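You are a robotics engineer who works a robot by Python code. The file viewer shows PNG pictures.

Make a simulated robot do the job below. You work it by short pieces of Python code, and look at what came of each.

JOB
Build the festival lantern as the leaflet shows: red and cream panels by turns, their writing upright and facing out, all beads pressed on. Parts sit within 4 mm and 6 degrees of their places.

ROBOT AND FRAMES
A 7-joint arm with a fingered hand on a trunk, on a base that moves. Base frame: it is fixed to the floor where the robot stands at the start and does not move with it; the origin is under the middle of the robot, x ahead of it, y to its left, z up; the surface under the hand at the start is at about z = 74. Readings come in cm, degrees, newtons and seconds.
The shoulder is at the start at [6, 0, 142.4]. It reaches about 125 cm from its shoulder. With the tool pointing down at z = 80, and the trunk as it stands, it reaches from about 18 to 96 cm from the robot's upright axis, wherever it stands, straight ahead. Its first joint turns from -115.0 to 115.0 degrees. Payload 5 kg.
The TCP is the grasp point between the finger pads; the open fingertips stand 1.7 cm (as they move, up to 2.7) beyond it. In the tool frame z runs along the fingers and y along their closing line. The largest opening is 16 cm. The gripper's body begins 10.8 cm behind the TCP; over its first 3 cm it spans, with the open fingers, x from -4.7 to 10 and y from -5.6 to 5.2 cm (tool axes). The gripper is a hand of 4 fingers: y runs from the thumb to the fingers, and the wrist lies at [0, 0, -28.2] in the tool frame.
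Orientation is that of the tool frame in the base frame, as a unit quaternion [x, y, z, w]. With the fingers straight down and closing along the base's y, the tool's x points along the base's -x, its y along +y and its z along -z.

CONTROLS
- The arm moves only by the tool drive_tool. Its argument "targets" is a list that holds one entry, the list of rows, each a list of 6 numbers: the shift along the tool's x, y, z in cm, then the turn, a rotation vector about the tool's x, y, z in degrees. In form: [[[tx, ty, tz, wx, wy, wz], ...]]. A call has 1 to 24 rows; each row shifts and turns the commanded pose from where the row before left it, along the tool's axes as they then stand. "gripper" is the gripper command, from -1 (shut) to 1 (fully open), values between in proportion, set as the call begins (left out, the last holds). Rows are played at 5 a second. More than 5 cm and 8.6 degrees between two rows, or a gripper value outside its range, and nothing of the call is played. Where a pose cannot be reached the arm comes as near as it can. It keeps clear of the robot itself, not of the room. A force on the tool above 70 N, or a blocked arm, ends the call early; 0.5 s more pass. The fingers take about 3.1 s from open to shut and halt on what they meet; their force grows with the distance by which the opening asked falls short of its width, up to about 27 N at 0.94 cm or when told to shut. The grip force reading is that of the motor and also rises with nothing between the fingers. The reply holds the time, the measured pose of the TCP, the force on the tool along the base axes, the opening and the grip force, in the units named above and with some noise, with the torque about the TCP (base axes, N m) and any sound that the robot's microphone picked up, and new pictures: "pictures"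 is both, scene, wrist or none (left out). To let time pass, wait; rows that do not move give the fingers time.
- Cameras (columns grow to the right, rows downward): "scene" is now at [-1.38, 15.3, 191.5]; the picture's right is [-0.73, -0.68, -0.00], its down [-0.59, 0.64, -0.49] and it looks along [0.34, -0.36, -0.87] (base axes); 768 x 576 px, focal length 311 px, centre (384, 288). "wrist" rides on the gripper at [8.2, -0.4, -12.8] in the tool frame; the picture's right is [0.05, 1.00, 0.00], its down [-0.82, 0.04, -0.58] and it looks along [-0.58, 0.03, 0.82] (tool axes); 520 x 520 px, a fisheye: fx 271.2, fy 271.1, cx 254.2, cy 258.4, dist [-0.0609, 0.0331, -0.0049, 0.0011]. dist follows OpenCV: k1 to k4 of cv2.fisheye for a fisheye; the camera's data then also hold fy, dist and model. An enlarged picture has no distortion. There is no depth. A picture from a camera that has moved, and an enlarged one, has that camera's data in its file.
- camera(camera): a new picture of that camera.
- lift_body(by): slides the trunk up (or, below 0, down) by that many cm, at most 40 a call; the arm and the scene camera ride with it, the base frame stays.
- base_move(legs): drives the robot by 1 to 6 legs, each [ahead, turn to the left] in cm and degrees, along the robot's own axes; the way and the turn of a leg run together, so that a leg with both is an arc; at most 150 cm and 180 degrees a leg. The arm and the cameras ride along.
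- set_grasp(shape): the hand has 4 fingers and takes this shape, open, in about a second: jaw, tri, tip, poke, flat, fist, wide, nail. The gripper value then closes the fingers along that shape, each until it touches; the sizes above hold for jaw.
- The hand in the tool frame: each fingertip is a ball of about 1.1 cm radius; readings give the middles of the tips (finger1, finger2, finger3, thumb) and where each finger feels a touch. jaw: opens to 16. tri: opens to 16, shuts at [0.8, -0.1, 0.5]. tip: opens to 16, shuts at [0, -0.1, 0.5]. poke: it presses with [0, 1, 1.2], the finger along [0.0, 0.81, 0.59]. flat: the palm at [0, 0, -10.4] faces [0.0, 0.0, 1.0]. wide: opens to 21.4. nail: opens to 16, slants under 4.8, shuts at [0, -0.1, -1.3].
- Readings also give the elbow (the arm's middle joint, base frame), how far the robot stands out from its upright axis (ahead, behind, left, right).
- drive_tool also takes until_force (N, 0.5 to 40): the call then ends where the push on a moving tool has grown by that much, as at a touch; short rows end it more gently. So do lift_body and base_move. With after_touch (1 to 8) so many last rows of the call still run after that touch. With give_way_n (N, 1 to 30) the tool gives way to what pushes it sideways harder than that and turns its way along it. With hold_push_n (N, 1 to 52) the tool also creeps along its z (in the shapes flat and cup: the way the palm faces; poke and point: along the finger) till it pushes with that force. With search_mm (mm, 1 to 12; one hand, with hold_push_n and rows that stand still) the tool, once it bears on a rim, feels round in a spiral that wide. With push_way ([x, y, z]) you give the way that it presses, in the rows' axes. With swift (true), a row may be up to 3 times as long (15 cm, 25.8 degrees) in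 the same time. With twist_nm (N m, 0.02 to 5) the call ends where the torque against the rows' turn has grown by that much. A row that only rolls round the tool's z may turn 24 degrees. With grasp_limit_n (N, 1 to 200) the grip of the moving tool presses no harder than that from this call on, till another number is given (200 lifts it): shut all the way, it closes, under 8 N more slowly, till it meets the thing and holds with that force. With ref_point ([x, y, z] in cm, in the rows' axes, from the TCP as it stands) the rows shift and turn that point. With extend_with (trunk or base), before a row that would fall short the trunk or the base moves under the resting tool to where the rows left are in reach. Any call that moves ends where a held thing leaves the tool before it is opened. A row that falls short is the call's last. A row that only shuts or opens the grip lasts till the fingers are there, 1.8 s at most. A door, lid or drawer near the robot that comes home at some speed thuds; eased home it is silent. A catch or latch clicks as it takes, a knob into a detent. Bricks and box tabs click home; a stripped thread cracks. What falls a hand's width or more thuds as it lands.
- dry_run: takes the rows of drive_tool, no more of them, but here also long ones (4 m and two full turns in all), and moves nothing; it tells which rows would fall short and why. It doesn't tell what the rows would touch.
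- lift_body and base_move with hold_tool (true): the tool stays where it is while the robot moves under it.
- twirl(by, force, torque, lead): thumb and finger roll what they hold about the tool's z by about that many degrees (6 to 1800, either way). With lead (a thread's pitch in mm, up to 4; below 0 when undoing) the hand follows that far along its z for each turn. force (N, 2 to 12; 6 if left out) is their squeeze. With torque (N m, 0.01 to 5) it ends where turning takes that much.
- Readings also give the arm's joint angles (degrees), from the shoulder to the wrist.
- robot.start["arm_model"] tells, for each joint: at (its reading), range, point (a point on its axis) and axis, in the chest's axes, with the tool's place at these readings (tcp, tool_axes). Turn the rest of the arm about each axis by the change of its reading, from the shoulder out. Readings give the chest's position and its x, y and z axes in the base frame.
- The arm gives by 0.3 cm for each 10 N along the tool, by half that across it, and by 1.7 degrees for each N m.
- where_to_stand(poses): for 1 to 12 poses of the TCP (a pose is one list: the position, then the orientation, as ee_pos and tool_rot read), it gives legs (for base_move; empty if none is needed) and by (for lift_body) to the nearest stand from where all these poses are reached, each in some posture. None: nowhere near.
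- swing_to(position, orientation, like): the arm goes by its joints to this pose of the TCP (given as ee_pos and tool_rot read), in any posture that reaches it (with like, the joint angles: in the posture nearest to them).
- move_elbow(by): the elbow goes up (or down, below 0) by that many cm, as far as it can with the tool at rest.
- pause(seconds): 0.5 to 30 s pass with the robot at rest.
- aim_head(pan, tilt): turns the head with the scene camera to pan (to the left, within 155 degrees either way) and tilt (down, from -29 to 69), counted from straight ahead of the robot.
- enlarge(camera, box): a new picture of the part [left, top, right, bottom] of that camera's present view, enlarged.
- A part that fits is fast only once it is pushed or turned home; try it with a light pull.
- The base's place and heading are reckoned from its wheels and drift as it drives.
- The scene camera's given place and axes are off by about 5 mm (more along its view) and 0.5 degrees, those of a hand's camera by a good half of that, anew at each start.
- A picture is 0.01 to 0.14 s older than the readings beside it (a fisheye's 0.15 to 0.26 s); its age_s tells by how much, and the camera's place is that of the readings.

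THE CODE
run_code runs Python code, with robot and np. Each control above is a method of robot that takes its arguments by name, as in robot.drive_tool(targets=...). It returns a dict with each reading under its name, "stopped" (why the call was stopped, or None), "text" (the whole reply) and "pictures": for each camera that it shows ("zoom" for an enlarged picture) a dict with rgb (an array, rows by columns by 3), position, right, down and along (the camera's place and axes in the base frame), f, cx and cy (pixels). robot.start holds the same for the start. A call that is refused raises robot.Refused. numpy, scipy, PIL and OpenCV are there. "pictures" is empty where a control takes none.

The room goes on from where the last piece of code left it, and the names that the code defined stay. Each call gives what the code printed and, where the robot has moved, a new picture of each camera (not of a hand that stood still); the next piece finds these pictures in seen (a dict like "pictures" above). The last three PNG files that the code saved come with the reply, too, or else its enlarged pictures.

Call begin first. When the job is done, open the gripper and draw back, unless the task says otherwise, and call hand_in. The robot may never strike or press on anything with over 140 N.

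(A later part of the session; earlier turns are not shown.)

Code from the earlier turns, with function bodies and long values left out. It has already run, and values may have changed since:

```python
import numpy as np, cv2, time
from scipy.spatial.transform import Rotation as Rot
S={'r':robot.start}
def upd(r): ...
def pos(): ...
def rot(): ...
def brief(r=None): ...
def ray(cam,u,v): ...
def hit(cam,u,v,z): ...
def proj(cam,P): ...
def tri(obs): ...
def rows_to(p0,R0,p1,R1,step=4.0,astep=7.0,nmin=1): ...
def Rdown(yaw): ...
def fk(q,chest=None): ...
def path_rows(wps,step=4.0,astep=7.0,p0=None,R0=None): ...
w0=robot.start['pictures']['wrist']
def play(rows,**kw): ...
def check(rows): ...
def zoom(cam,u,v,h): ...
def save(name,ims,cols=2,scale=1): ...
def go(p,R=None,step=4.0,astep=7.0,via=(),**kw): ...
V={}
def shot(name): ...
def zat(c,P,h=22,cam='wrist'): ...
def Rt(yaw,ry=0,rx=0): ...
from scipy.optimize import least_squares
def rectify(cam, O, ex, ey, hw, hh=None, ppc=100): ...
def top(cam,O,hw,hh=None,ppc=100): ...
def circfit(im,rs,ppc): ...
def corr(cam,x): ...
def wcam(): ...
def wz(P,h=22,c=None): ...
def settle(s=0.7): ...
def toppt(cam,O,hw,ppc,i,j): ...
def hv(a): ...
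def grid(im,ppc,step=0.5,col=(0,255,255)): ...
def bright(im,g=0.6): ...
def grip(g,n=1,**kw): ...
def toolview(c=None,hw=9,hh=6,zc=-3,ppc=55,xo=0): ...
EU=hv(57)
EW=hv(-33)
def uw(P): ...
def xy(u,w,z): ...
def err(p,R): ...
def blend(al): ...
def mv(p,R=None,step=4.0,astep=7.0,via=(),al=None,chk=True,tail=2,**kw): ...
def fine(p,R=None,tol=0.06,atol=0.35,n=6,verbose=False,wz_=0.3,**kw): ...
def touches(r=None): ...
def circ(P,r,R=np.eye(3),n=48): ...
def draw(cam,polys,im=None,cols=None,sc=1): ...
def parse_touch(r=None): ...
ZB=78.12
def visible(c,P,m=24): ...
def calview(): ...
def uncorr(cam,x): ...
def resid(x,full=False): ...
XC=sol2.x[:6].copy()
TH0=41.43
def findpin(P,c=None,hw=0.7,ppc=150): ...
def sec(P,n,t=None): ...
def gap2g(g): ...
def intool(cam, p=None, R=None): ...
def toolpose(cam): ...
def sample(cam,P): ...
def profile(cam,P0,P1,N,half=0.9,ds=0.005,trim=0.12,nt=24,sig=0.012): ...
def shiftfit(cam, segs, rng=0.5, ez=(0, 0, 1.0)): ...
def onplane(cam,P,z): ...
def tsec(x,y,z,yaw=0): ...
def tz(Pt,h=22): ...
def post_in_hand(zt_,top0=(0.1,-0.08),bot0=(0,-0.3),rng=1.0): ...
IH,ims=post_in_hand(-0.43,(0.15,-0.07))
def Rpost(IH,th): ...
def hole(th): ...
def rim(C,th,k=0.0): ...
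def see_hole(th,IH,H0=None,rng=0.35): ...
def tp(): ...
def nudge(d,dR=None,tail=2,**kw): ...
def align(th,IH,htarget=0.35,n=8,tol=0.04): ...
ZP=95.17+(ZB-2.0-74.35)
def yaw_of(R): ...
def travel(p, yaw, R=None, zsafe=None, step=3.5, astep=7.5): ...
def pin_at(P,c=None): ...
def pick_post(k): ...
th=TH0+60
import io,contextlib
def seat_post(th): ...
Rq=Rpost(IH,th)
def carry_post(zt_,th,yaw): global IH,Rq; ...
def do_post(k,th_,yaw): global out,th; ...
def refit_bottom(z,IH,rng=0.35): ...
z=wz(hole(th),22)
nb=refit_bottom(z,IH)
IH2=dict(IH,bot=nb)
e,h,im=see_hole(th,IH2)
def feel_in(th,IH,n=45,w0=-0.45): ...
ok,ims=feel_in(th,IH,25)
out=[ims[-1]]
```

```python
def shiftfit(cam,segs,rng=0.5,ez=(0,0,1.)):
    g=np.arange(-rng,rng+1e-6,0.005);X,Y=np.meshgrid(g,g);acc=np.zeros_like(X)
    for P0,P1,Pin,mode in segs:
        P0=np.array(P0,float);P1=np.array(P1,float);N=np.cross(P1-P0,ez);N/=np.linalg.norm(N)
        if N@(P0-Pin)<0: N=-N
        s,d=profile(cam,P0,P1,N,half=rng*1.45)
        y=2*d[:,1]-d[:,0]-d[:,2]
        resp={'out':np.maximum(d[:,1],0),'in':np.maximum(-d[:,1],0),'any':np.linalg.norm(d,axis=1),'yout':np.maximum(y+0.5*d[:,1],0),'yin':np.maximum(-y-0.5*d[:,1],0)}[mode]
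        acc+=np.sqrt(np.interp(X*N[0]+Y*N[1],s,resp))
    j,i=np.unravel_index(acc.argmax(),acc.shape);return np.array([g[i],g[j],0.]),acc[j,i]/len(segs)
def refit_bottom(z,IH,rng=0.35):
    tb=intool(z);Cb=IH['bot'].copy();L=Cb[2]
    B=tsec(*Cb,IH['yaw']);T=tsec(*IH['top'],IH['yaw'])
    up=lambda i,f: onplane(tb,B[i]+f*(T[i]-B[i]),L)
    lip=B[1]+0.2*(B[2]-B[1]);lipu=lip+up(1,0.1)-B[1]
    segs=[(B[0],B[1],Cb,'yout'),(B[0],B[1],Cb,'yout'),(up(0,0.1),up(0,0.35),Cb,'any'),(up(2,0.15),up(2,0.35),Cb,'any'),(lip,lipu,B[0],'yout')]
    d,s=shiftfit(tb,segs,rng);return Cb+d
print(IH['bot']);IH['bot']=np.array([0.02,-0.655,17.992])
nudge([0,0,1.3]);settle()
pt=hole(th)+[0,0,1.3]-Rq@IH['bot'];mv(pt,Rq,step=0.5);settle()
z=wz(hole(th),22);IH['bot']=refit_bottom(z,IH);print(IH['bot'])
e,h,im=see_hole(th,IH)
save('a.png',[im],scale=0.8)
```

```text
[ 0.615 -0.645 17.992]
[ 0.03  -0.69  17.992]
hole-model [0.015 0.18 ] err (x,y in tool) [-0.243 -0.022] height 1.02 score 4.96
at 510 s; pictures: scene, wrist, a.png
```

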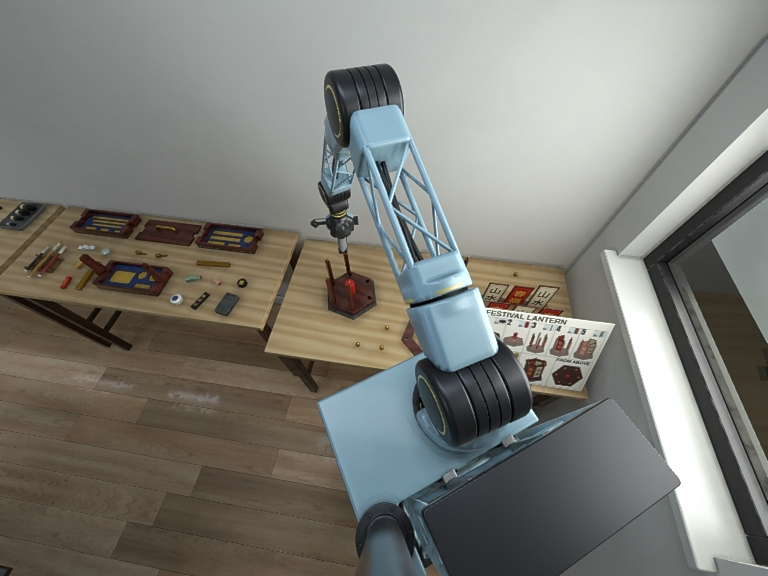

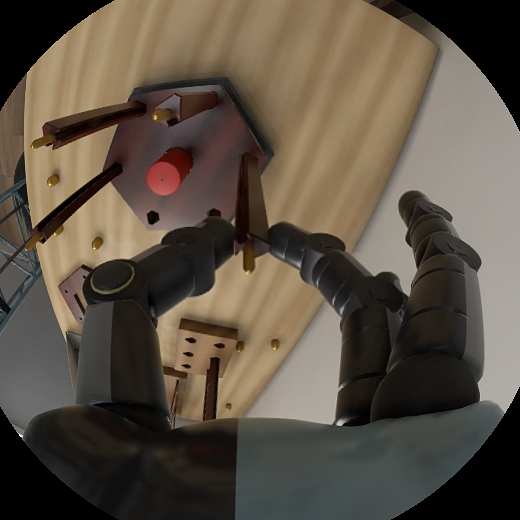

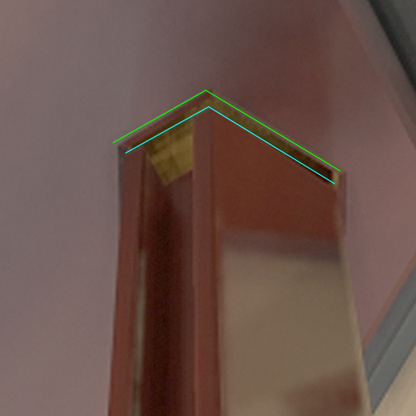

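```python
def see_hole(th,IH,H0=None,rng=0.35):
    H0=hole(th) if H0 is None else H0
    z=wz(H0,22);Q=rim(H0,th,0.35)
    d,s=shiftfit(z,[(Q[0],Q[1],H0,'yin'),(Q[1],Q[2],H0,'yin')],rng)
    H=H0+d;p,R=toolpose(z);Bw=p+R@IH['bot'];e=H-Bw
    nw=R@np.array([-np.sin(np.radians(IH['yaw'])),np.cos(np.radians(IH['yaw'])),0])
    im=draw(z,[rim(H,th)[:3],sec(Bw,nw,np.cross(nw,R[:,2]))[:3]],bright(z['rgb']),sc=2)[260:780,260:780]
    print('hole-model',(H-hole(th))[:2],'err (x,y in tool)',(R.T@(e*[1,1,0]))[:2],'height %.2f'%(Bw[2]-ZB-0.09),'score %.2f'%s)
    return e*[1,1,0],Bw[2]-ZB-0.09,im
ok,ims=feel_in(th,IH,16)
out=[ims[1],ims[4],ims[-2],ims[-1]]
if ok: out.append(seat_post(th))
save('a.png',out,cols=3,scale=0.6)
```

```text
err/height/force: 0.27/1.02/-0.3 0.18/0.59/0.1 0.10/0.22/-0.0 0.02/0.32/0.3 0.10/0.16/0.1 0.01/0.04/0.0 0.03/-0.04/-0.0 0.07/-0.27/0.3 0.09/-0.41/-0.0 0.05/-0.46/-0.1 0.12/-0.52/-0.1
STOPPED stopped in row 10: the force on the tool changed by as much as was asked; the commanded pose now lies on the row's line, as far along as the tool got
depth 1.88
STOPPED stopped in row 5: the force on the tool changed by as much as was asked; the commanded pose now lies on the row's line, as far along as the tool got
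t 527.3 pos [78.6, -2.81, 94.3] rot [0.825, 0.565, 0.003, 0.008] F [-0.7, 0.5, 2.2] T [0.0, 0.0, 0.02] gap 1.49 gf 13.6 stop stopped in row 5: the force on the tool changed by as much as was asked; the commanded pose now lies on the row's line, as far along as the tool got
at 533 s; pictures: scene, wrist, a.png
```

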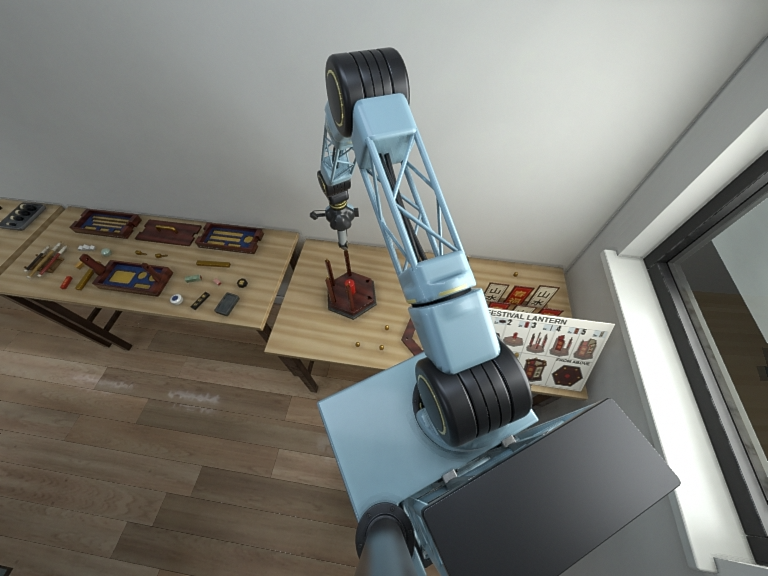

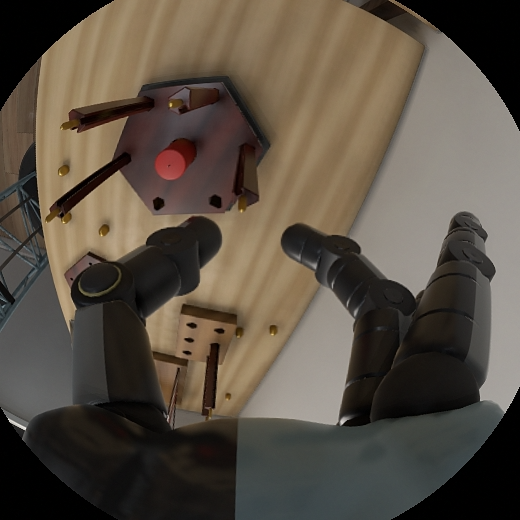

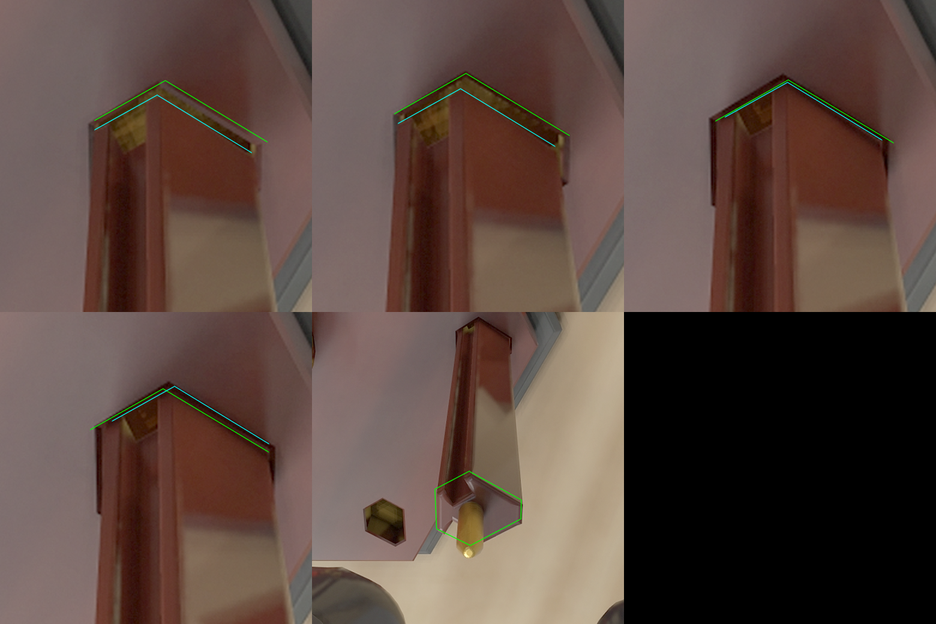

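```python
do_post('B2',TH0-120,TH0-210)
```

```text
pin seen off [-0.039 -0.143] cam-ee [ 0.146 -0.102]
t 548.5 pos [57.67, -40.6, 92.58] rot [-0.469, 0.883, 0.0, -0.002] F [-0.1, -0.1, 0.7] T [0.03, 0.08, -0.01] gap 1.7 gf 14.1 stop None
[None, [0.07, 1.03, 0.54], None, [-0.04, -0.88, 0.4]] [-0.04, 0.27, -0.15]
t 552.2 pos [57.68, -40.63, 98.69] rot [-0.467, 0.884, 0.0, -0.001] F [-0.8, -0.7, -0.6] T [0.0, 0.02, 0.02] gap 1.7 gf 14.4 stop None
in hand: bottom [-0.06  -0.49  18.038] yaw -2.5 score 3.29
hole-model [-0.01  0.08] err (x,y in tool) [-0.19   0.138] height 1.18 score 4.77
t 570.8 pos [71.73, -8.39, 97.37] rot [0.997, 0.079, 0.002, 0.009] F [-0.2, -0.6, -0.1] T [-0.03, 0.01, 0.01] gap 1.6 gf 14.2 stop None
[4.5, 56.8, -3.1, 100.4, 4.1, 22.4, 71.0]
err/height/force: 0.20/1.19/0.4 0.06/0.61/0.2 0.03/0.43/0.4 0.03/0.05/-0.2 0.05/0.06/0.0 0.04/-0.21/0.4 0.24/-0.29/0.2 0.20/-0.42/0.2 0.16/-0.47/0.2 0.08/-0.40/0.2 0.11/-0.59/0.1
STOPPED stopped in row 10: the force on the tool changed by as much as was asked; the commanded pose now lies on the row's line, as far along as the tool got
depth 1.94
STOPPED stopped in row 6: the force on the tool changed by as much as was asked; the commanded pose now lies on the row's line, as far along as the tool got
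t 588.2 pos [71.48, -8.15, 94.23] rot [0.997, 0.079, 0.002, 0.01] F [-0.1, 0.0, 2.9] T [-0.03, -0.01, 0.03] gap 1.59 gf 14.2 stop stopped in row 6: the force on the tool changed by as much as was asked; the commanded pose now lies on the row's line, as far along as the tool got
at 594 s; pictures: scene, wrist, a.png
```

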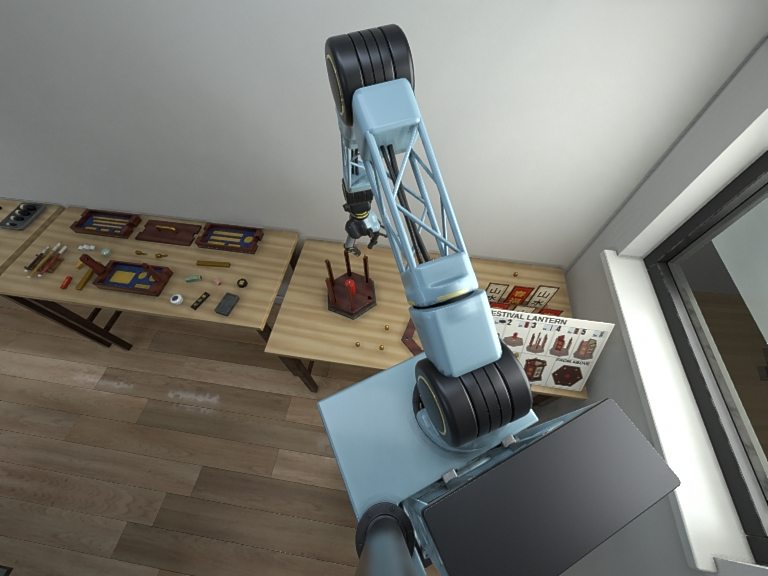

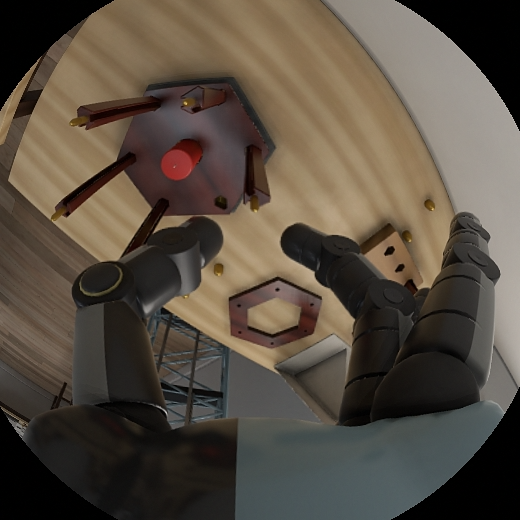

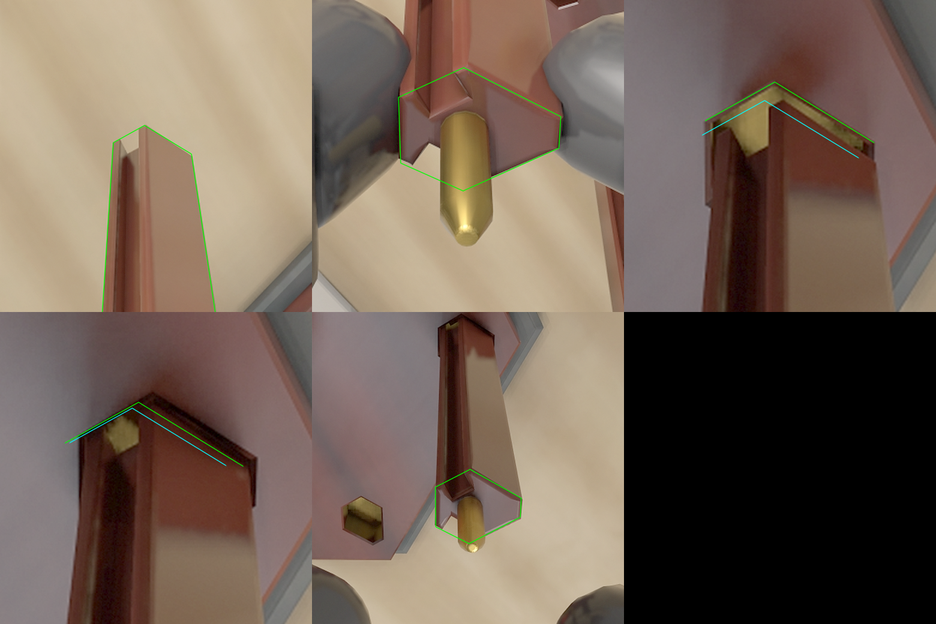

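```python
do_post('B1',TH0-180,TH0-270)
```

```text
pin seen off [-0.11  -0.167] cam-ee [0.026 0.022]
t 615.1 pos [54.67, -45.14, 92.51] rot [-0.47, 0.883, -0.001, 0.001] F [-0.5, -0.7, -0.1] T [0.01, 0.03, -0.01] gap 1.68 gf 14.0 stop None
[None, [-0.02, 0.95, 0.63], None, [-0.05, -1.0, 0.34]] [-0.17, 0.19, 0.22]
t 618.7 pos [54.69, -44.94, 98.53] rot [-0.47, 0.883, -0.001, 0.001] F [-0.4, -1.1, 0.0] T [0.01, -0.03, 0.0] gap 1.71 gf 14.0 stop None
in hand: bottom [ 0.015 -0.52  18.067] yaw -2.5 score 3.11
hole-model [-0.02   0.045] err (x,y in tool) [-0.117  0.055] height 1.13 score 5.96
t 640.0 pos [63.55, -5.68, 97.44] rot [0.903, -0.43, -0.006, 0.01] F [0.2, 0.1, -0.2] T [0.03, -0.01, -0.01] gap 1.66 gf 13.9 stop None
[-0.6, 53.3, -7.1, 112.4, 17.7, 16.2, 120.3]
err/height/force: 0.18/1.14/0.2 0.12/0.68/0.6 0.05/0.24/0.2 0.09/0.21/-0.0 0.07/0.26/-0.3 0.05/0.21/0.2 0.08/-0.18/-0.1 0.13/-0.09/2.1 0.10/-0.01/1.2 0.05/-0.20/0.9 0.05/-0.20/0.9 0.12/-0.09/0.8 lift 0.10/0.99/-0.4 0.15/0.59/0.1 0.08/0.20/0.2 0.07/0.08/-0.2 0.04/-0.04/0.0 0.09/-0.20/3.1 0.08/-0.19/1.2 0.12/-0.15/0.6 0.05/-0.17/1.1 0.05/-0.17/1.1 0.05/-0.17/0.8 lift 0.12/1.08/-0.1 0.09/0.60/0.2 0.06/0.33/0.1 0.07/0.15/0.2 0.08/-0.18/-0.3 0.03/-0.27/0.2 0.16/-0.46/0.1 0.07/-0.37/-0.0 0.08/-0.57/0.1
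STOPPED stopped in row 11: the force on the tool changed by as much as was asked; the commanded pose now lies on the row's line, as far along as the tool got
depth 2.00
STOPPED stopped in row 5: the force on the tool changed by as much as was asked; the commanded pose now lies on the row's line, as far along as the tool got
t 682.7 pos [63.19, -5.88, 94.26] rot [0.903, -0.43, -0.005, 0.009] F [0.6, 0.4, 2.1] T [0.05, -0.03, -0.05] gap 1.71 gf 14.1 stop stopped in row 5: the force on the tool changed by as much as was asked; the commanded pose now lies on the row's line, as far along as the tool got
at 688 s; pictures: scene, wrist, a.png
```

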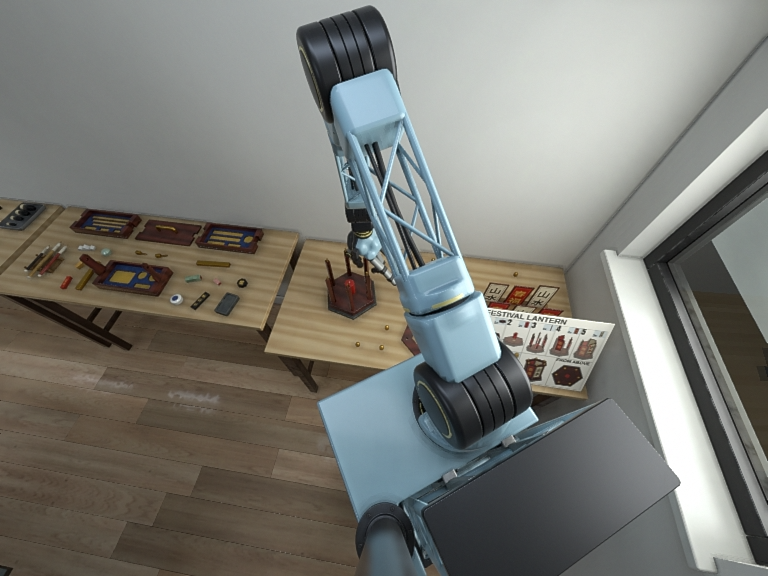

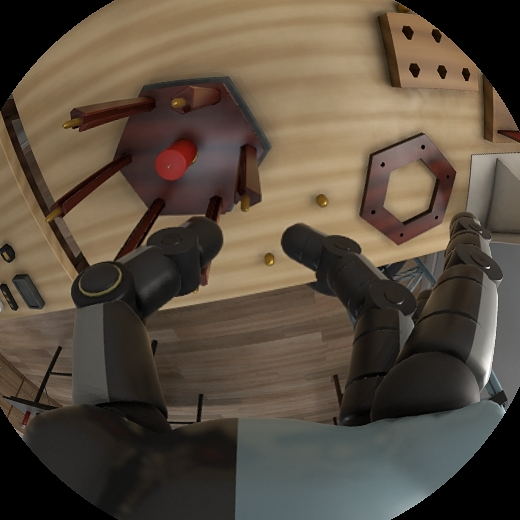

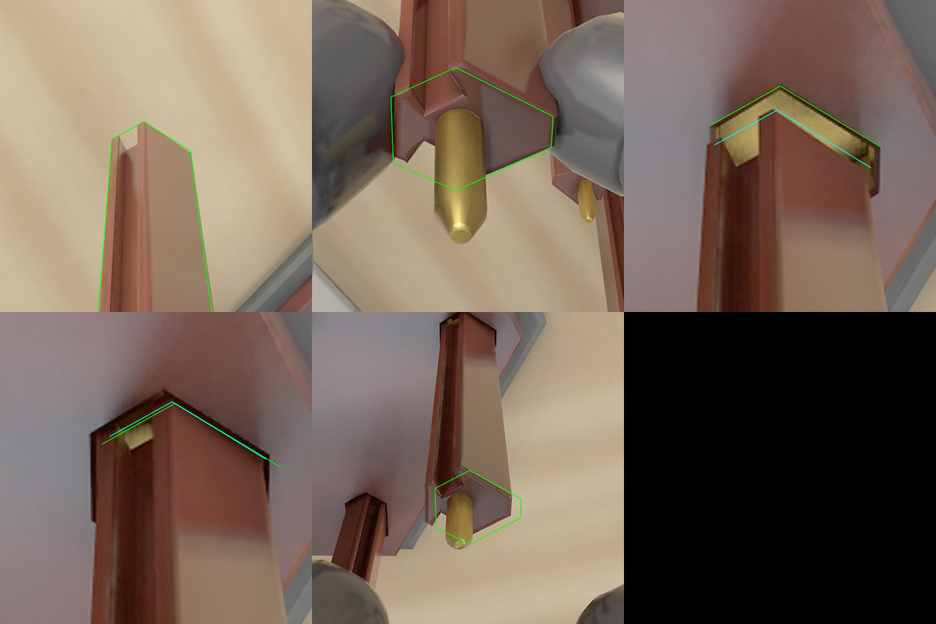

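```python
THS=[TH0+60*i for i in range(6)]
travel([74,-2,108],-20,zsafe=108);grip(1.0)
mv([79,-3,107],Rdown(-20));settle(1)
cA=wcam();TA=[wz(np.r_[hole(t)[:2],ZP-1.5],20,cA) for t in THS]
mv([73,-3,107],Rdown(-20));settle(1)
cB=wcam();TB=[wz(np.r_[hole(t)[:2],ZP-1.5],20,cB) for t in THS]
def postview(z,t,zz):
    O=np.r_[hole(t)[:2],zz];return grid(bright(rectify(z,O,hv(t-90),-hv(t),1.5,ppc=85)),85,0.5)
save('a.png',[postview(z,t,ZP) for z,t in zip(TA,THS)]+[postview(z,t,ZP) for z,t in zip(TB,THS)],cols=6)
```

```text
at 703 s; pictures: scene, wrist, a.png
```

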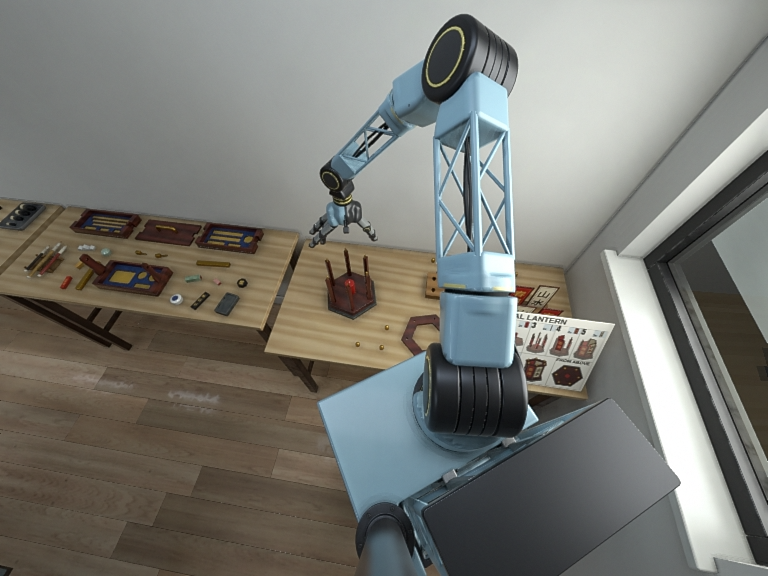

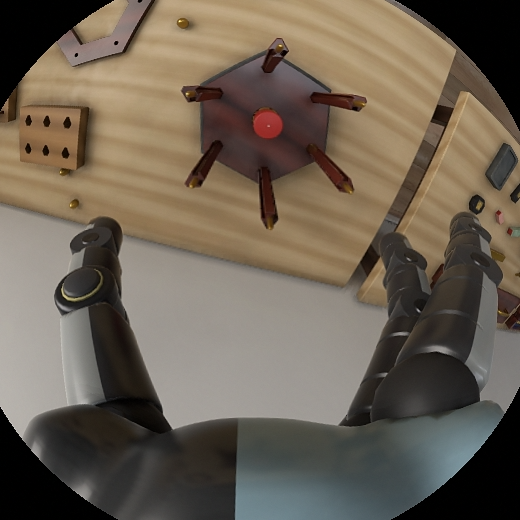

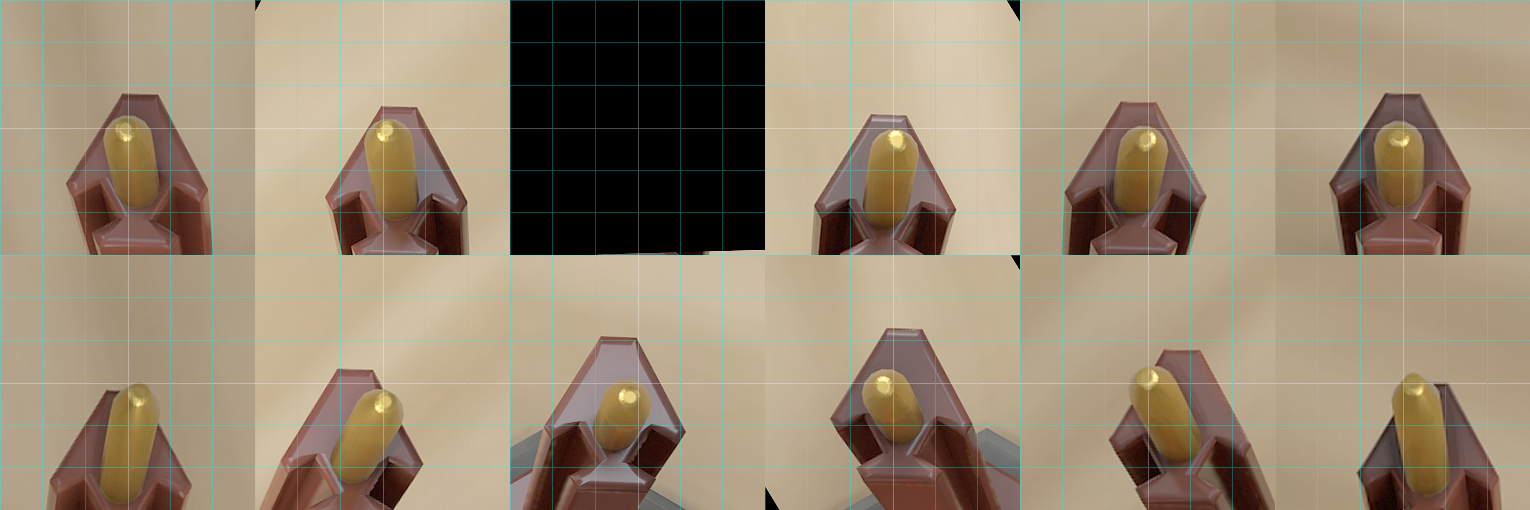

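```python
travel(xy(-22,64,107),-33,zsafe=109);settle(1);cA=wcam()
PANU=[-40.5,-30.6,-20.7]
QA={(r_,i):wz(xy(u,w,89),55,cA) for r_,w in (('F',53),('B',62)) for i,u in enumerate(PANU)}
mv(xy(-34,66,107),Rdown(-33));settle(1);cB=wcam()
QB={(r_,i):wz(xy(u,w,89),55,cB) for r_,w in (('F',53),('B',62)) for i,u in enumerate(PANU)}
def uwview(cam,u,w,z,hw,hh,ppc): return rectify(cam,xy(u,w,z),-EU,-EW,hw,hh,ppc)
def mosaic(Q,z):
    return [np.concatenate([grid(bright(uwview(Q[(r_,i)],PANU[i],w,z,5,1.7,50),0.7),50,1.0) for i in (2,1,0)],1) for r_,w in (('B',62),('F',53))]
save('a.png',mosaic(QA,89.8)+mosaic(QB,89.8),cols=1)
print(uw(cA['position']),uw(cB['position']))
```

```text
[-22.295  56.022 119.4  ] [-33.981  58.281 119.17 ]
at 712 s; pictures: scene, wrist, a.png
```

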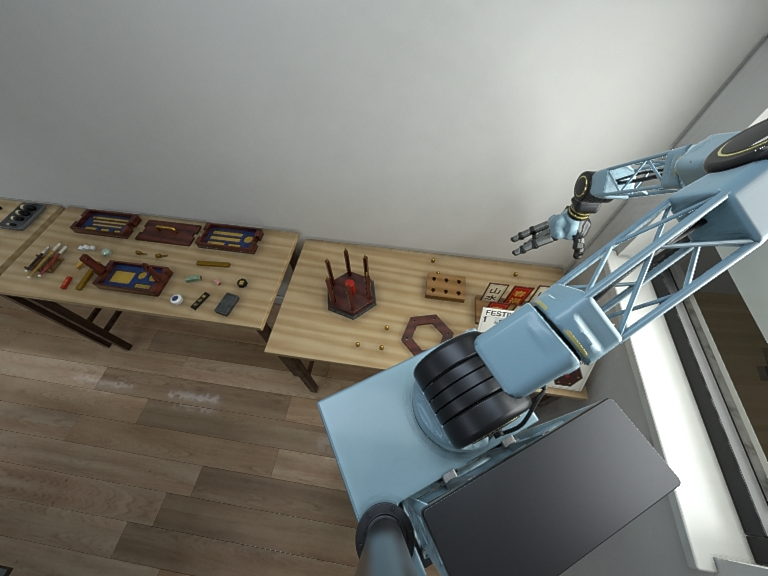

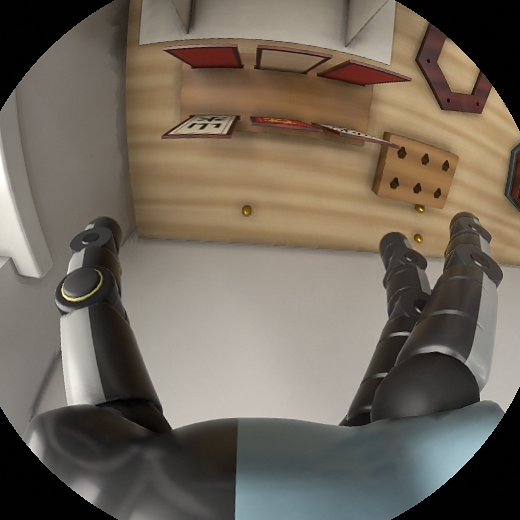

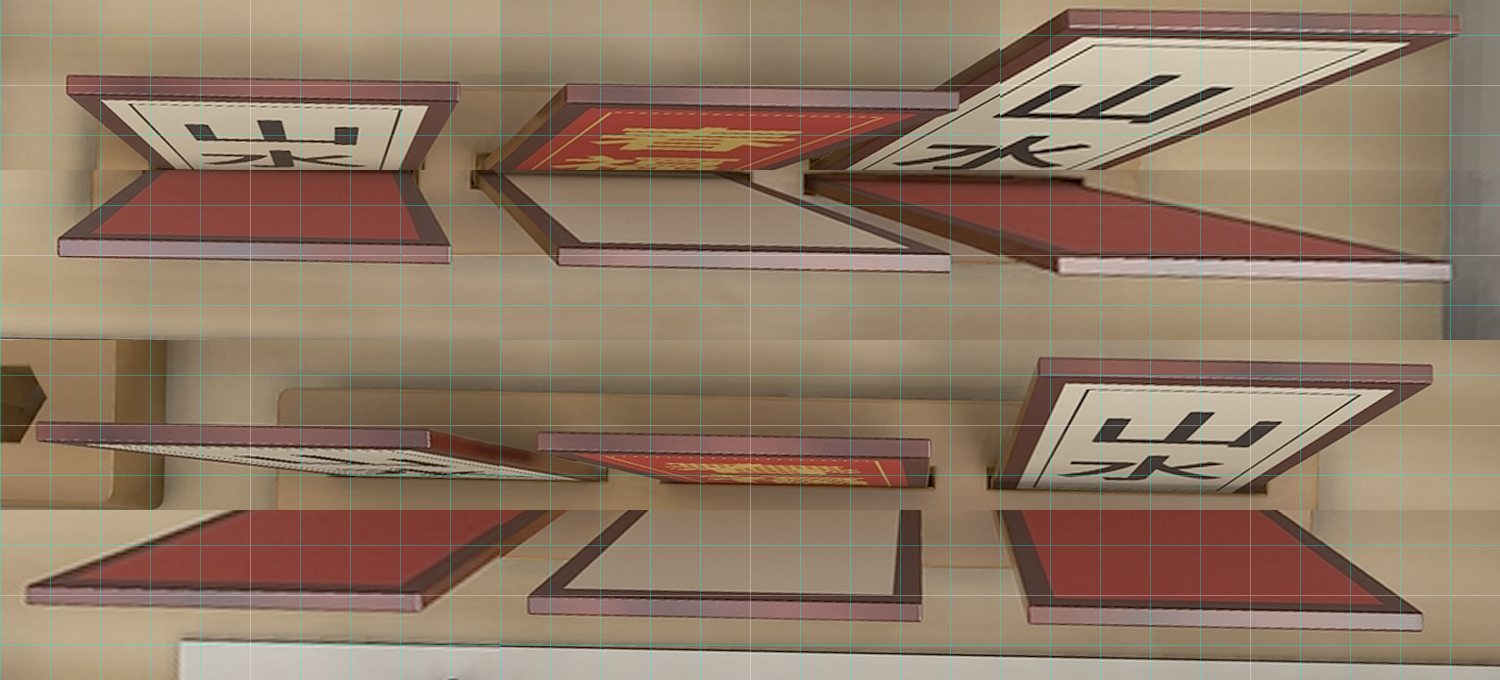

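```python
print(S['r']['joint angles'],uw(S['r']['elbow']),S['r']['stands out'])
r=upd(robot.move_elbow(by=15));print(r['joint angles'],uw(r['elbow']),r['ee_pos'],r['stopped'])
def mpt(Q,key,px,py,row):
    r_,i=key;w=62 if r_=='B' else 53;col=2-i
    x=(px-500*col-250)/50;y=(py-170*row-85)/50
    P=xy(PANU[i]-x,w-y,89.8);u,v=proj(Q[key],P)[0];return (Q[key],u,v)
cor={('B',2):[((67,84),(37,431)),((459,92),(430,439))],('B',1):[((567,93),(538,440)),((958,100),(930,448))],('B',0):[((1068,18),(1039,366)),((1459,25),(1432,374))],
('F',2):[((58,247),(27,595)),((450,255),(421,602))],('F',1):[((558,257),(528,605)),((950,264),(922,613))],('F',0):[((1058,265),(1029,614)),((1451,273),(1422,622))]}
PAN={}
for key,cc in cor.items():
    ra=0 if key[0]=='B' else 1
    Ps=[tri([mpt(QA,key,*a,ra),mpt(QB,key,*b,ra+2)])[0] for a,b in cc]
    d=Ps[0]-Ps[1];PAN[key]=(Ps[0]+Ps[1])/2
    print(key,uw(PAN[key]),'width %.2f'%np.linalg.norm(d),'heading %.2f'%np.degrees(np.arctan2(d[1],d[0])))
w2=corr(V['w2'],XC)
print('leaflet top',uw(tri([(w2,71,205),(corr(w0,XC),72,31)])[0]))
```

```text
[89.0, 58.0, 36.3, 94.0, -46.5, 43.9, -87.5] [-31.883  31.71  165.99 ] [48.1, 31.0, 35.0, 74.2]
[75.0, 52.5, 15.4, 94.0, -20.8, 36.2, -105.3] [-24.161  37.01  169.82 ] [37.06, -64.44, 106.85] None
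('B', 2) [-21.03   61.642  91.225] width 7.46 heading 55.88
('B', 1) [-30.453  61.481  91.19 ] width 7.46 heading 55.94
('B', 0) [-39.918  62.903  91.18 ] width 7.51 heading 56.03
('F', 2) [-20.863  53.208  91.246] width 7.45 heading 55.81
('F', 1) [-30.288  53.015  91.223] width 7.49 heading 55.83
('F', 0) [-39.705  52.852  91.247] width 7.47 heading 55.85
leaflet top [-54.201  44.608  96.784]
at 713 s; pictures: scene, wrist
```

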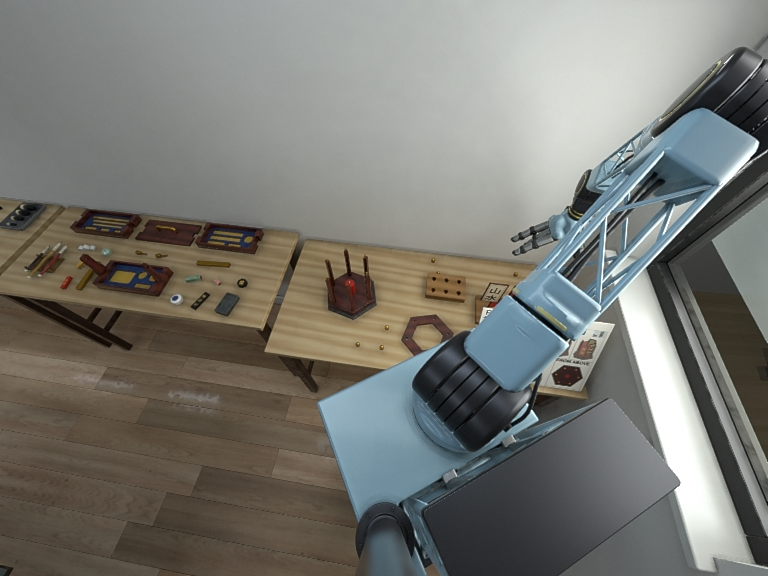

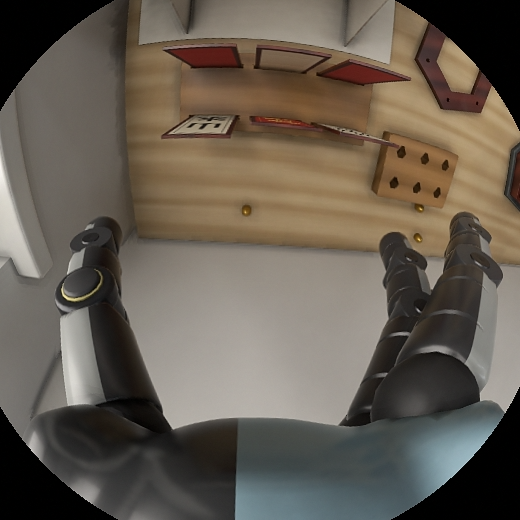

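```python
blend(0.5)
c=wcam()
zf=wz(xy(-30.3,53.5,77),40,c);zb_=wz(xy(-35,62,77),40,c)
save('a.png',[grid(bright(uwview(zf,-30.3,53.5,76.5,5,2.5,50)),50,1.0),grid(bright(uwview(zb_,-35,62.3,76.5,5,2.5,50)),50,1.0)])
r=upd(robot.set_grasp(shape='jaw'));r=grip(gap2g(2.6));r=settle();print(r['fingertips'],r['finger_gap'])
```

```text
[[2.94, 2.3, 0.6], [-0.03, 2.33, 0.61], [-2.98, 2.31, 0.57], [-0.06, -2.68, 0.37]] 2.7
at 718 s; pictures: scene, wrist, a.png
```

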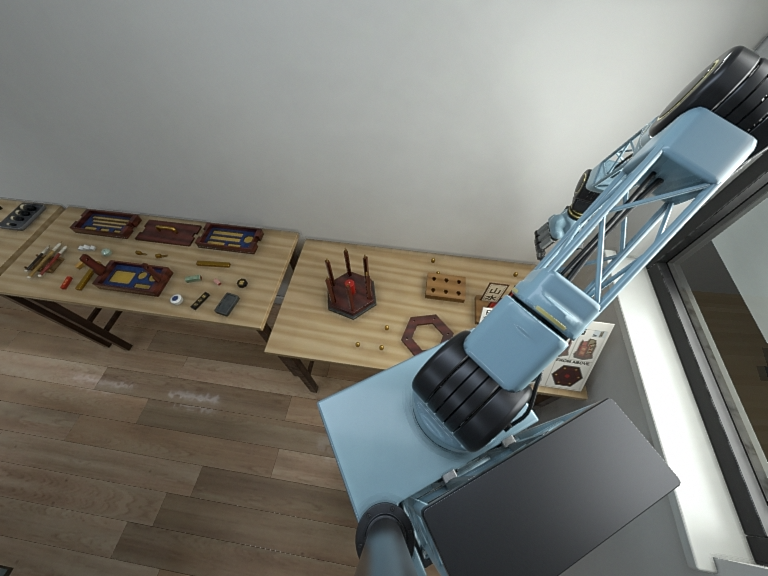

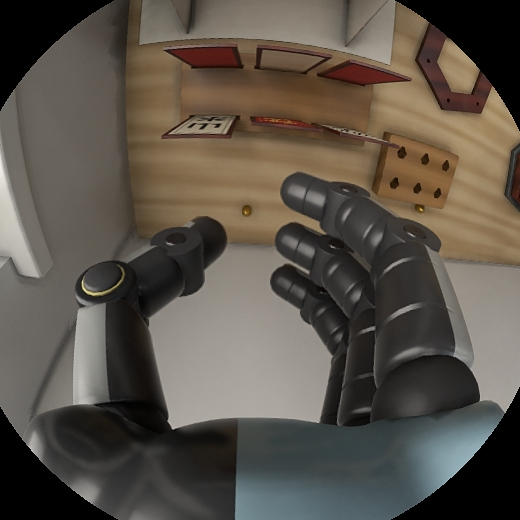

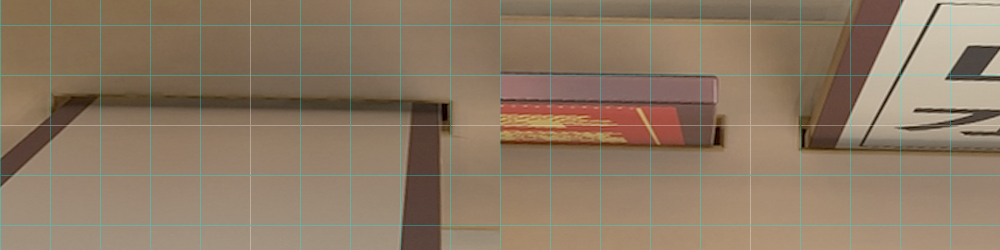

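```python
YP=55.87-180;Rpan=Rdown(YP);NW=hv(YP+90)
def slot(key):
    P=PAN[key].copy();u,w,_=uw(P);w0=(53.65 if key[0]=='F' else 62.25)+(u+30.4)*0.0197
    return P+NW*(w0-w)
def pick_panel(key,limit=14):
    P=PAN[key];Sl=slot(key)
    G=(P+Sl)/2
    travel([G[0],G[1],101],YP,zsafe=104)
    grip(gap2g(2.8))
    mv([G[0],G[1],94.5],Rpan,step=1.5);fine([G[0],G[1],94.5],Rpan,tol=0.15);settle()
    z=wz(P,70);im0=draw(z,[np.array([P+3.73*hv(YP),P-3.73*hv(YP)])],bright(z['rgb']))
    r=mv([G[0],G[1],90.85],Rpan,step=0.7,until_force=2.5);assert not r['stopped']
    fine([Sl[0],Sl[1],90.85],Rpan,tol=0.1,until_force=2.5);zpk=(tp()[0][2]+pos()[2])/2
    r=grip(-1,3,grasp_limit_n=limit);r=settle();brief();print(r.get('touch'),r['fingertips'],r['mean force'])
    return zpk-91.22,im0
zt_,im0=pick_panel(('B',1));print(zt_)
z=wz(pos()+[0,0,-2],75)
save('a.png',[im0,bright(z['rgb'])])
```

```text
t 730.4 pos [35.56, -59.53, 90.95] rot [0.883, 0.47, 0.001, 0.001] F [0.0, -0.2, 0.9] T [-0.03, -0.01, 0.05] gap 0.11 gf 13.5 stop None
[[3.11, 0.01, 0.63], [0.02, -0.15, 0.57], [-3.01, -0.11, 0.69], [-0.02, -0.52, 0.25]] [[2.96, 0.93, 0.66], [-0.05, 0.82, 0.54], [-3.0, 0.65, 0.62], [-0.08, -1.35, 0.37]] [0.22, -0.67, 0.16]
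-0.2450701317066546
at 730 s; pictures: scene, wrist, a.png
```

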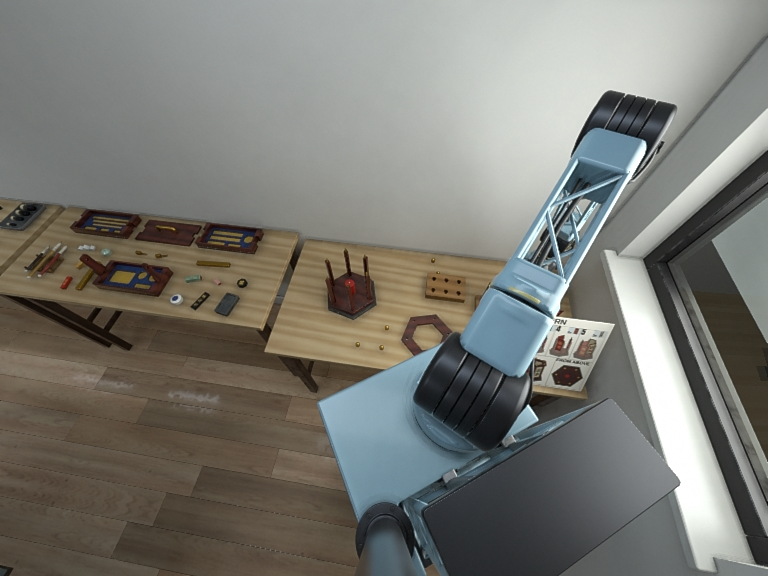

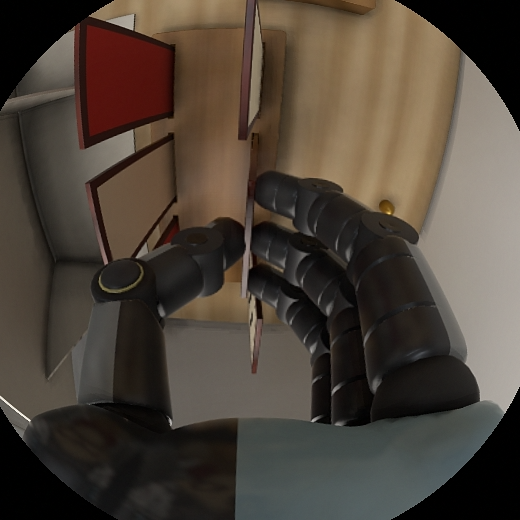

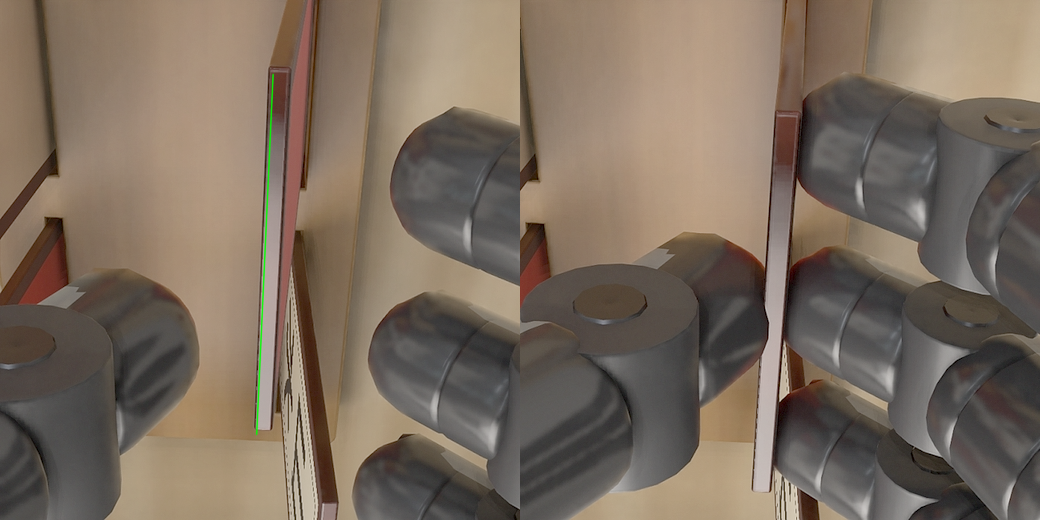

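```python
def lift_panel():
    nudge([0,0,1.0],step=0.3);r=nudge([0,0,4],step=0.7);brief()
    nudge([0,0,20],step=2.5)
    travel([57,-25,116],-60,zsafe=116);r=settle();print(r['touch'],r['mean force'],r['finger_gap'])
lift_panel()
ta=tz([3.7,-0.4,16.3],22);tb=tz([-3.7,-0.4,16.3],22);tc=tz([3.7,-0.3,-0.25],22);td=tz([-3.7,-0.3,-0.25],22)
sc=robot.camera(camera='scene')['pictures']['scene']
u,v=proj(sc,pos()+rot()@[0,0,8])[0];zs=zoom('scene',u,v,48)
save('a.png',[bright(t['rgb']) for t in (ta,tb,tc,td)]);save('b.png',[zs['rgb']])
```

```text
t 733.3 pos [35.44, -59.66, 95.94] rot [0.883, 0.469, 0.001, 0.001] F [-0.1, -0.2, 0.5] T [0.02, -0.03, 0.02] gap 0.08 gf 13.7 stop None
[[3.09, 0.1, 0.5], [-0.1, -0.01, 0.49], [-3.02, -0.16, 0.51], [0.0, -0.45, 0.44]] [0.56, -0.04, -0.03] 0.09
at 740 s; pictures: scene, wrist, a.png, b.png
```

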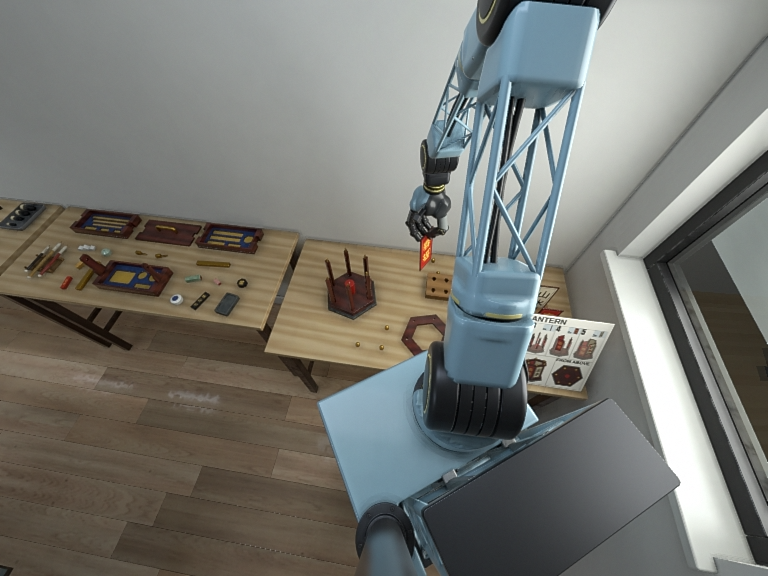

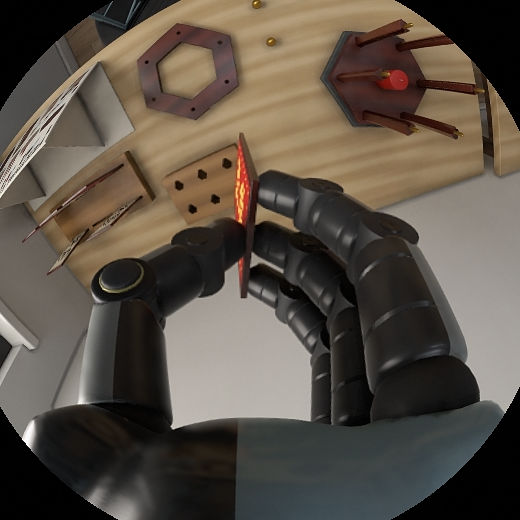

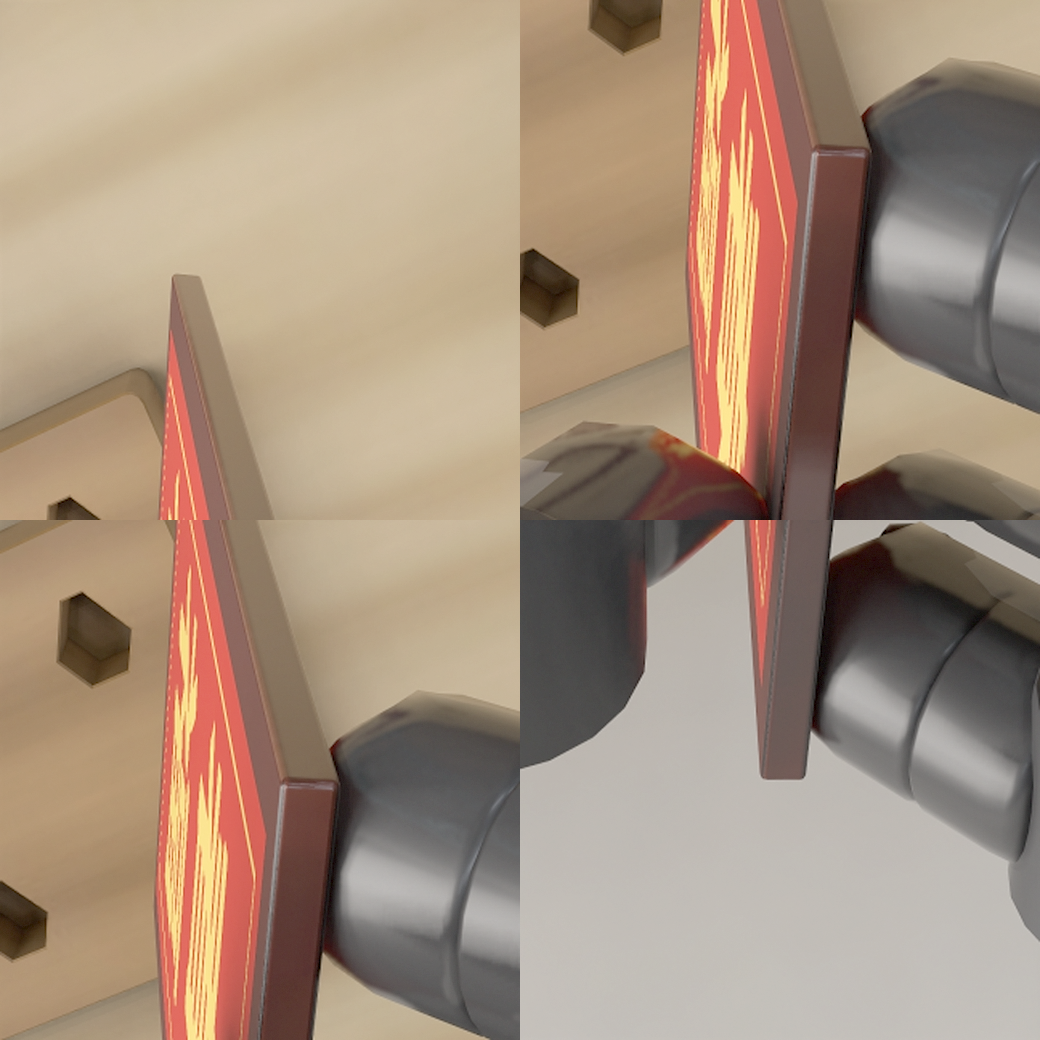

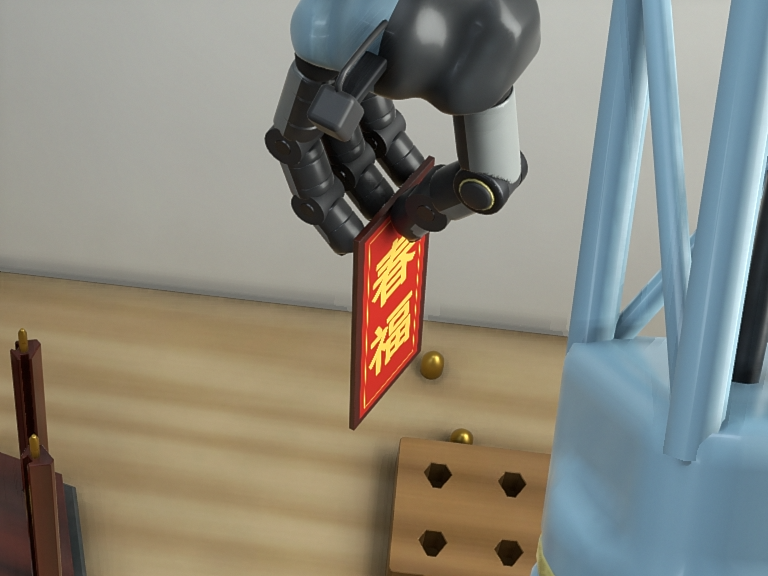

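```python
PW,PT_,PH=7.47,0.34,16.6
def pcorner(x,sx,sy,sz,H=None):
    R=Rot.from_rotvec(np.radians(x[3:6])).as_matrix();return x[:3]+R@np.array([sx*PW/2,sy*PT_/2,sz*(PH if H is None else H)])
obs=[(ta,(173,275),(1,-1,1)),(ta,(199,275),(1,1,1)),(tb,(166,272),(-1,-1,1)),(tc,(281,262),(1,-1,0)),(tc,(337,262),(1,1,0)),(td,(241,259),(-1,-1,0)),(td,(285,259),(-1,1,0))]
def res(x):
    o=[]
    for k,(c,uv,s) in enumerate(obs): o+=list((proj(c,pcorner(x,*s,H=x[6]))[0]-uv)*([1,0.1] if k==2 else 1))
    return np.array(o+[(x[2]-zt_)/0.07,(x[6]-16.6)/0.3,x[4]/0.5])
sp=least_squares(res,[0,-0.2,zt_,0,0,0,16.6]);print(sp.x,sp.fun.round(1))
ims=[]
for z,t,ph in [(TB[2],THS[2],THS[2]-30),(TB[3],THS[3],THS[3]+30),(TA[5],THS[5],THS[5]+30)]:
    Q,_,_=None,None,None
    O=np.r_[hole(t)[:2],94.85];ims.append(grid(bright(rectify(z,O,hv(ph-90),-hv(ph),1.5,ppc=150)),150,0.25))
save('a.png',ims,cols=3)
```

```text
[-0.012 -0.142 -0.207  4.881 -0.408  2.251 16.37 ] [-0.1 -1.3 -0.4  1.1  0.6  0.2  1.5 -1.8 -1.4  1.7  2.  -0.1 -2.2  0.4  0.6 -0.8 -0.8]
at 740 s; pictures: a.png
```

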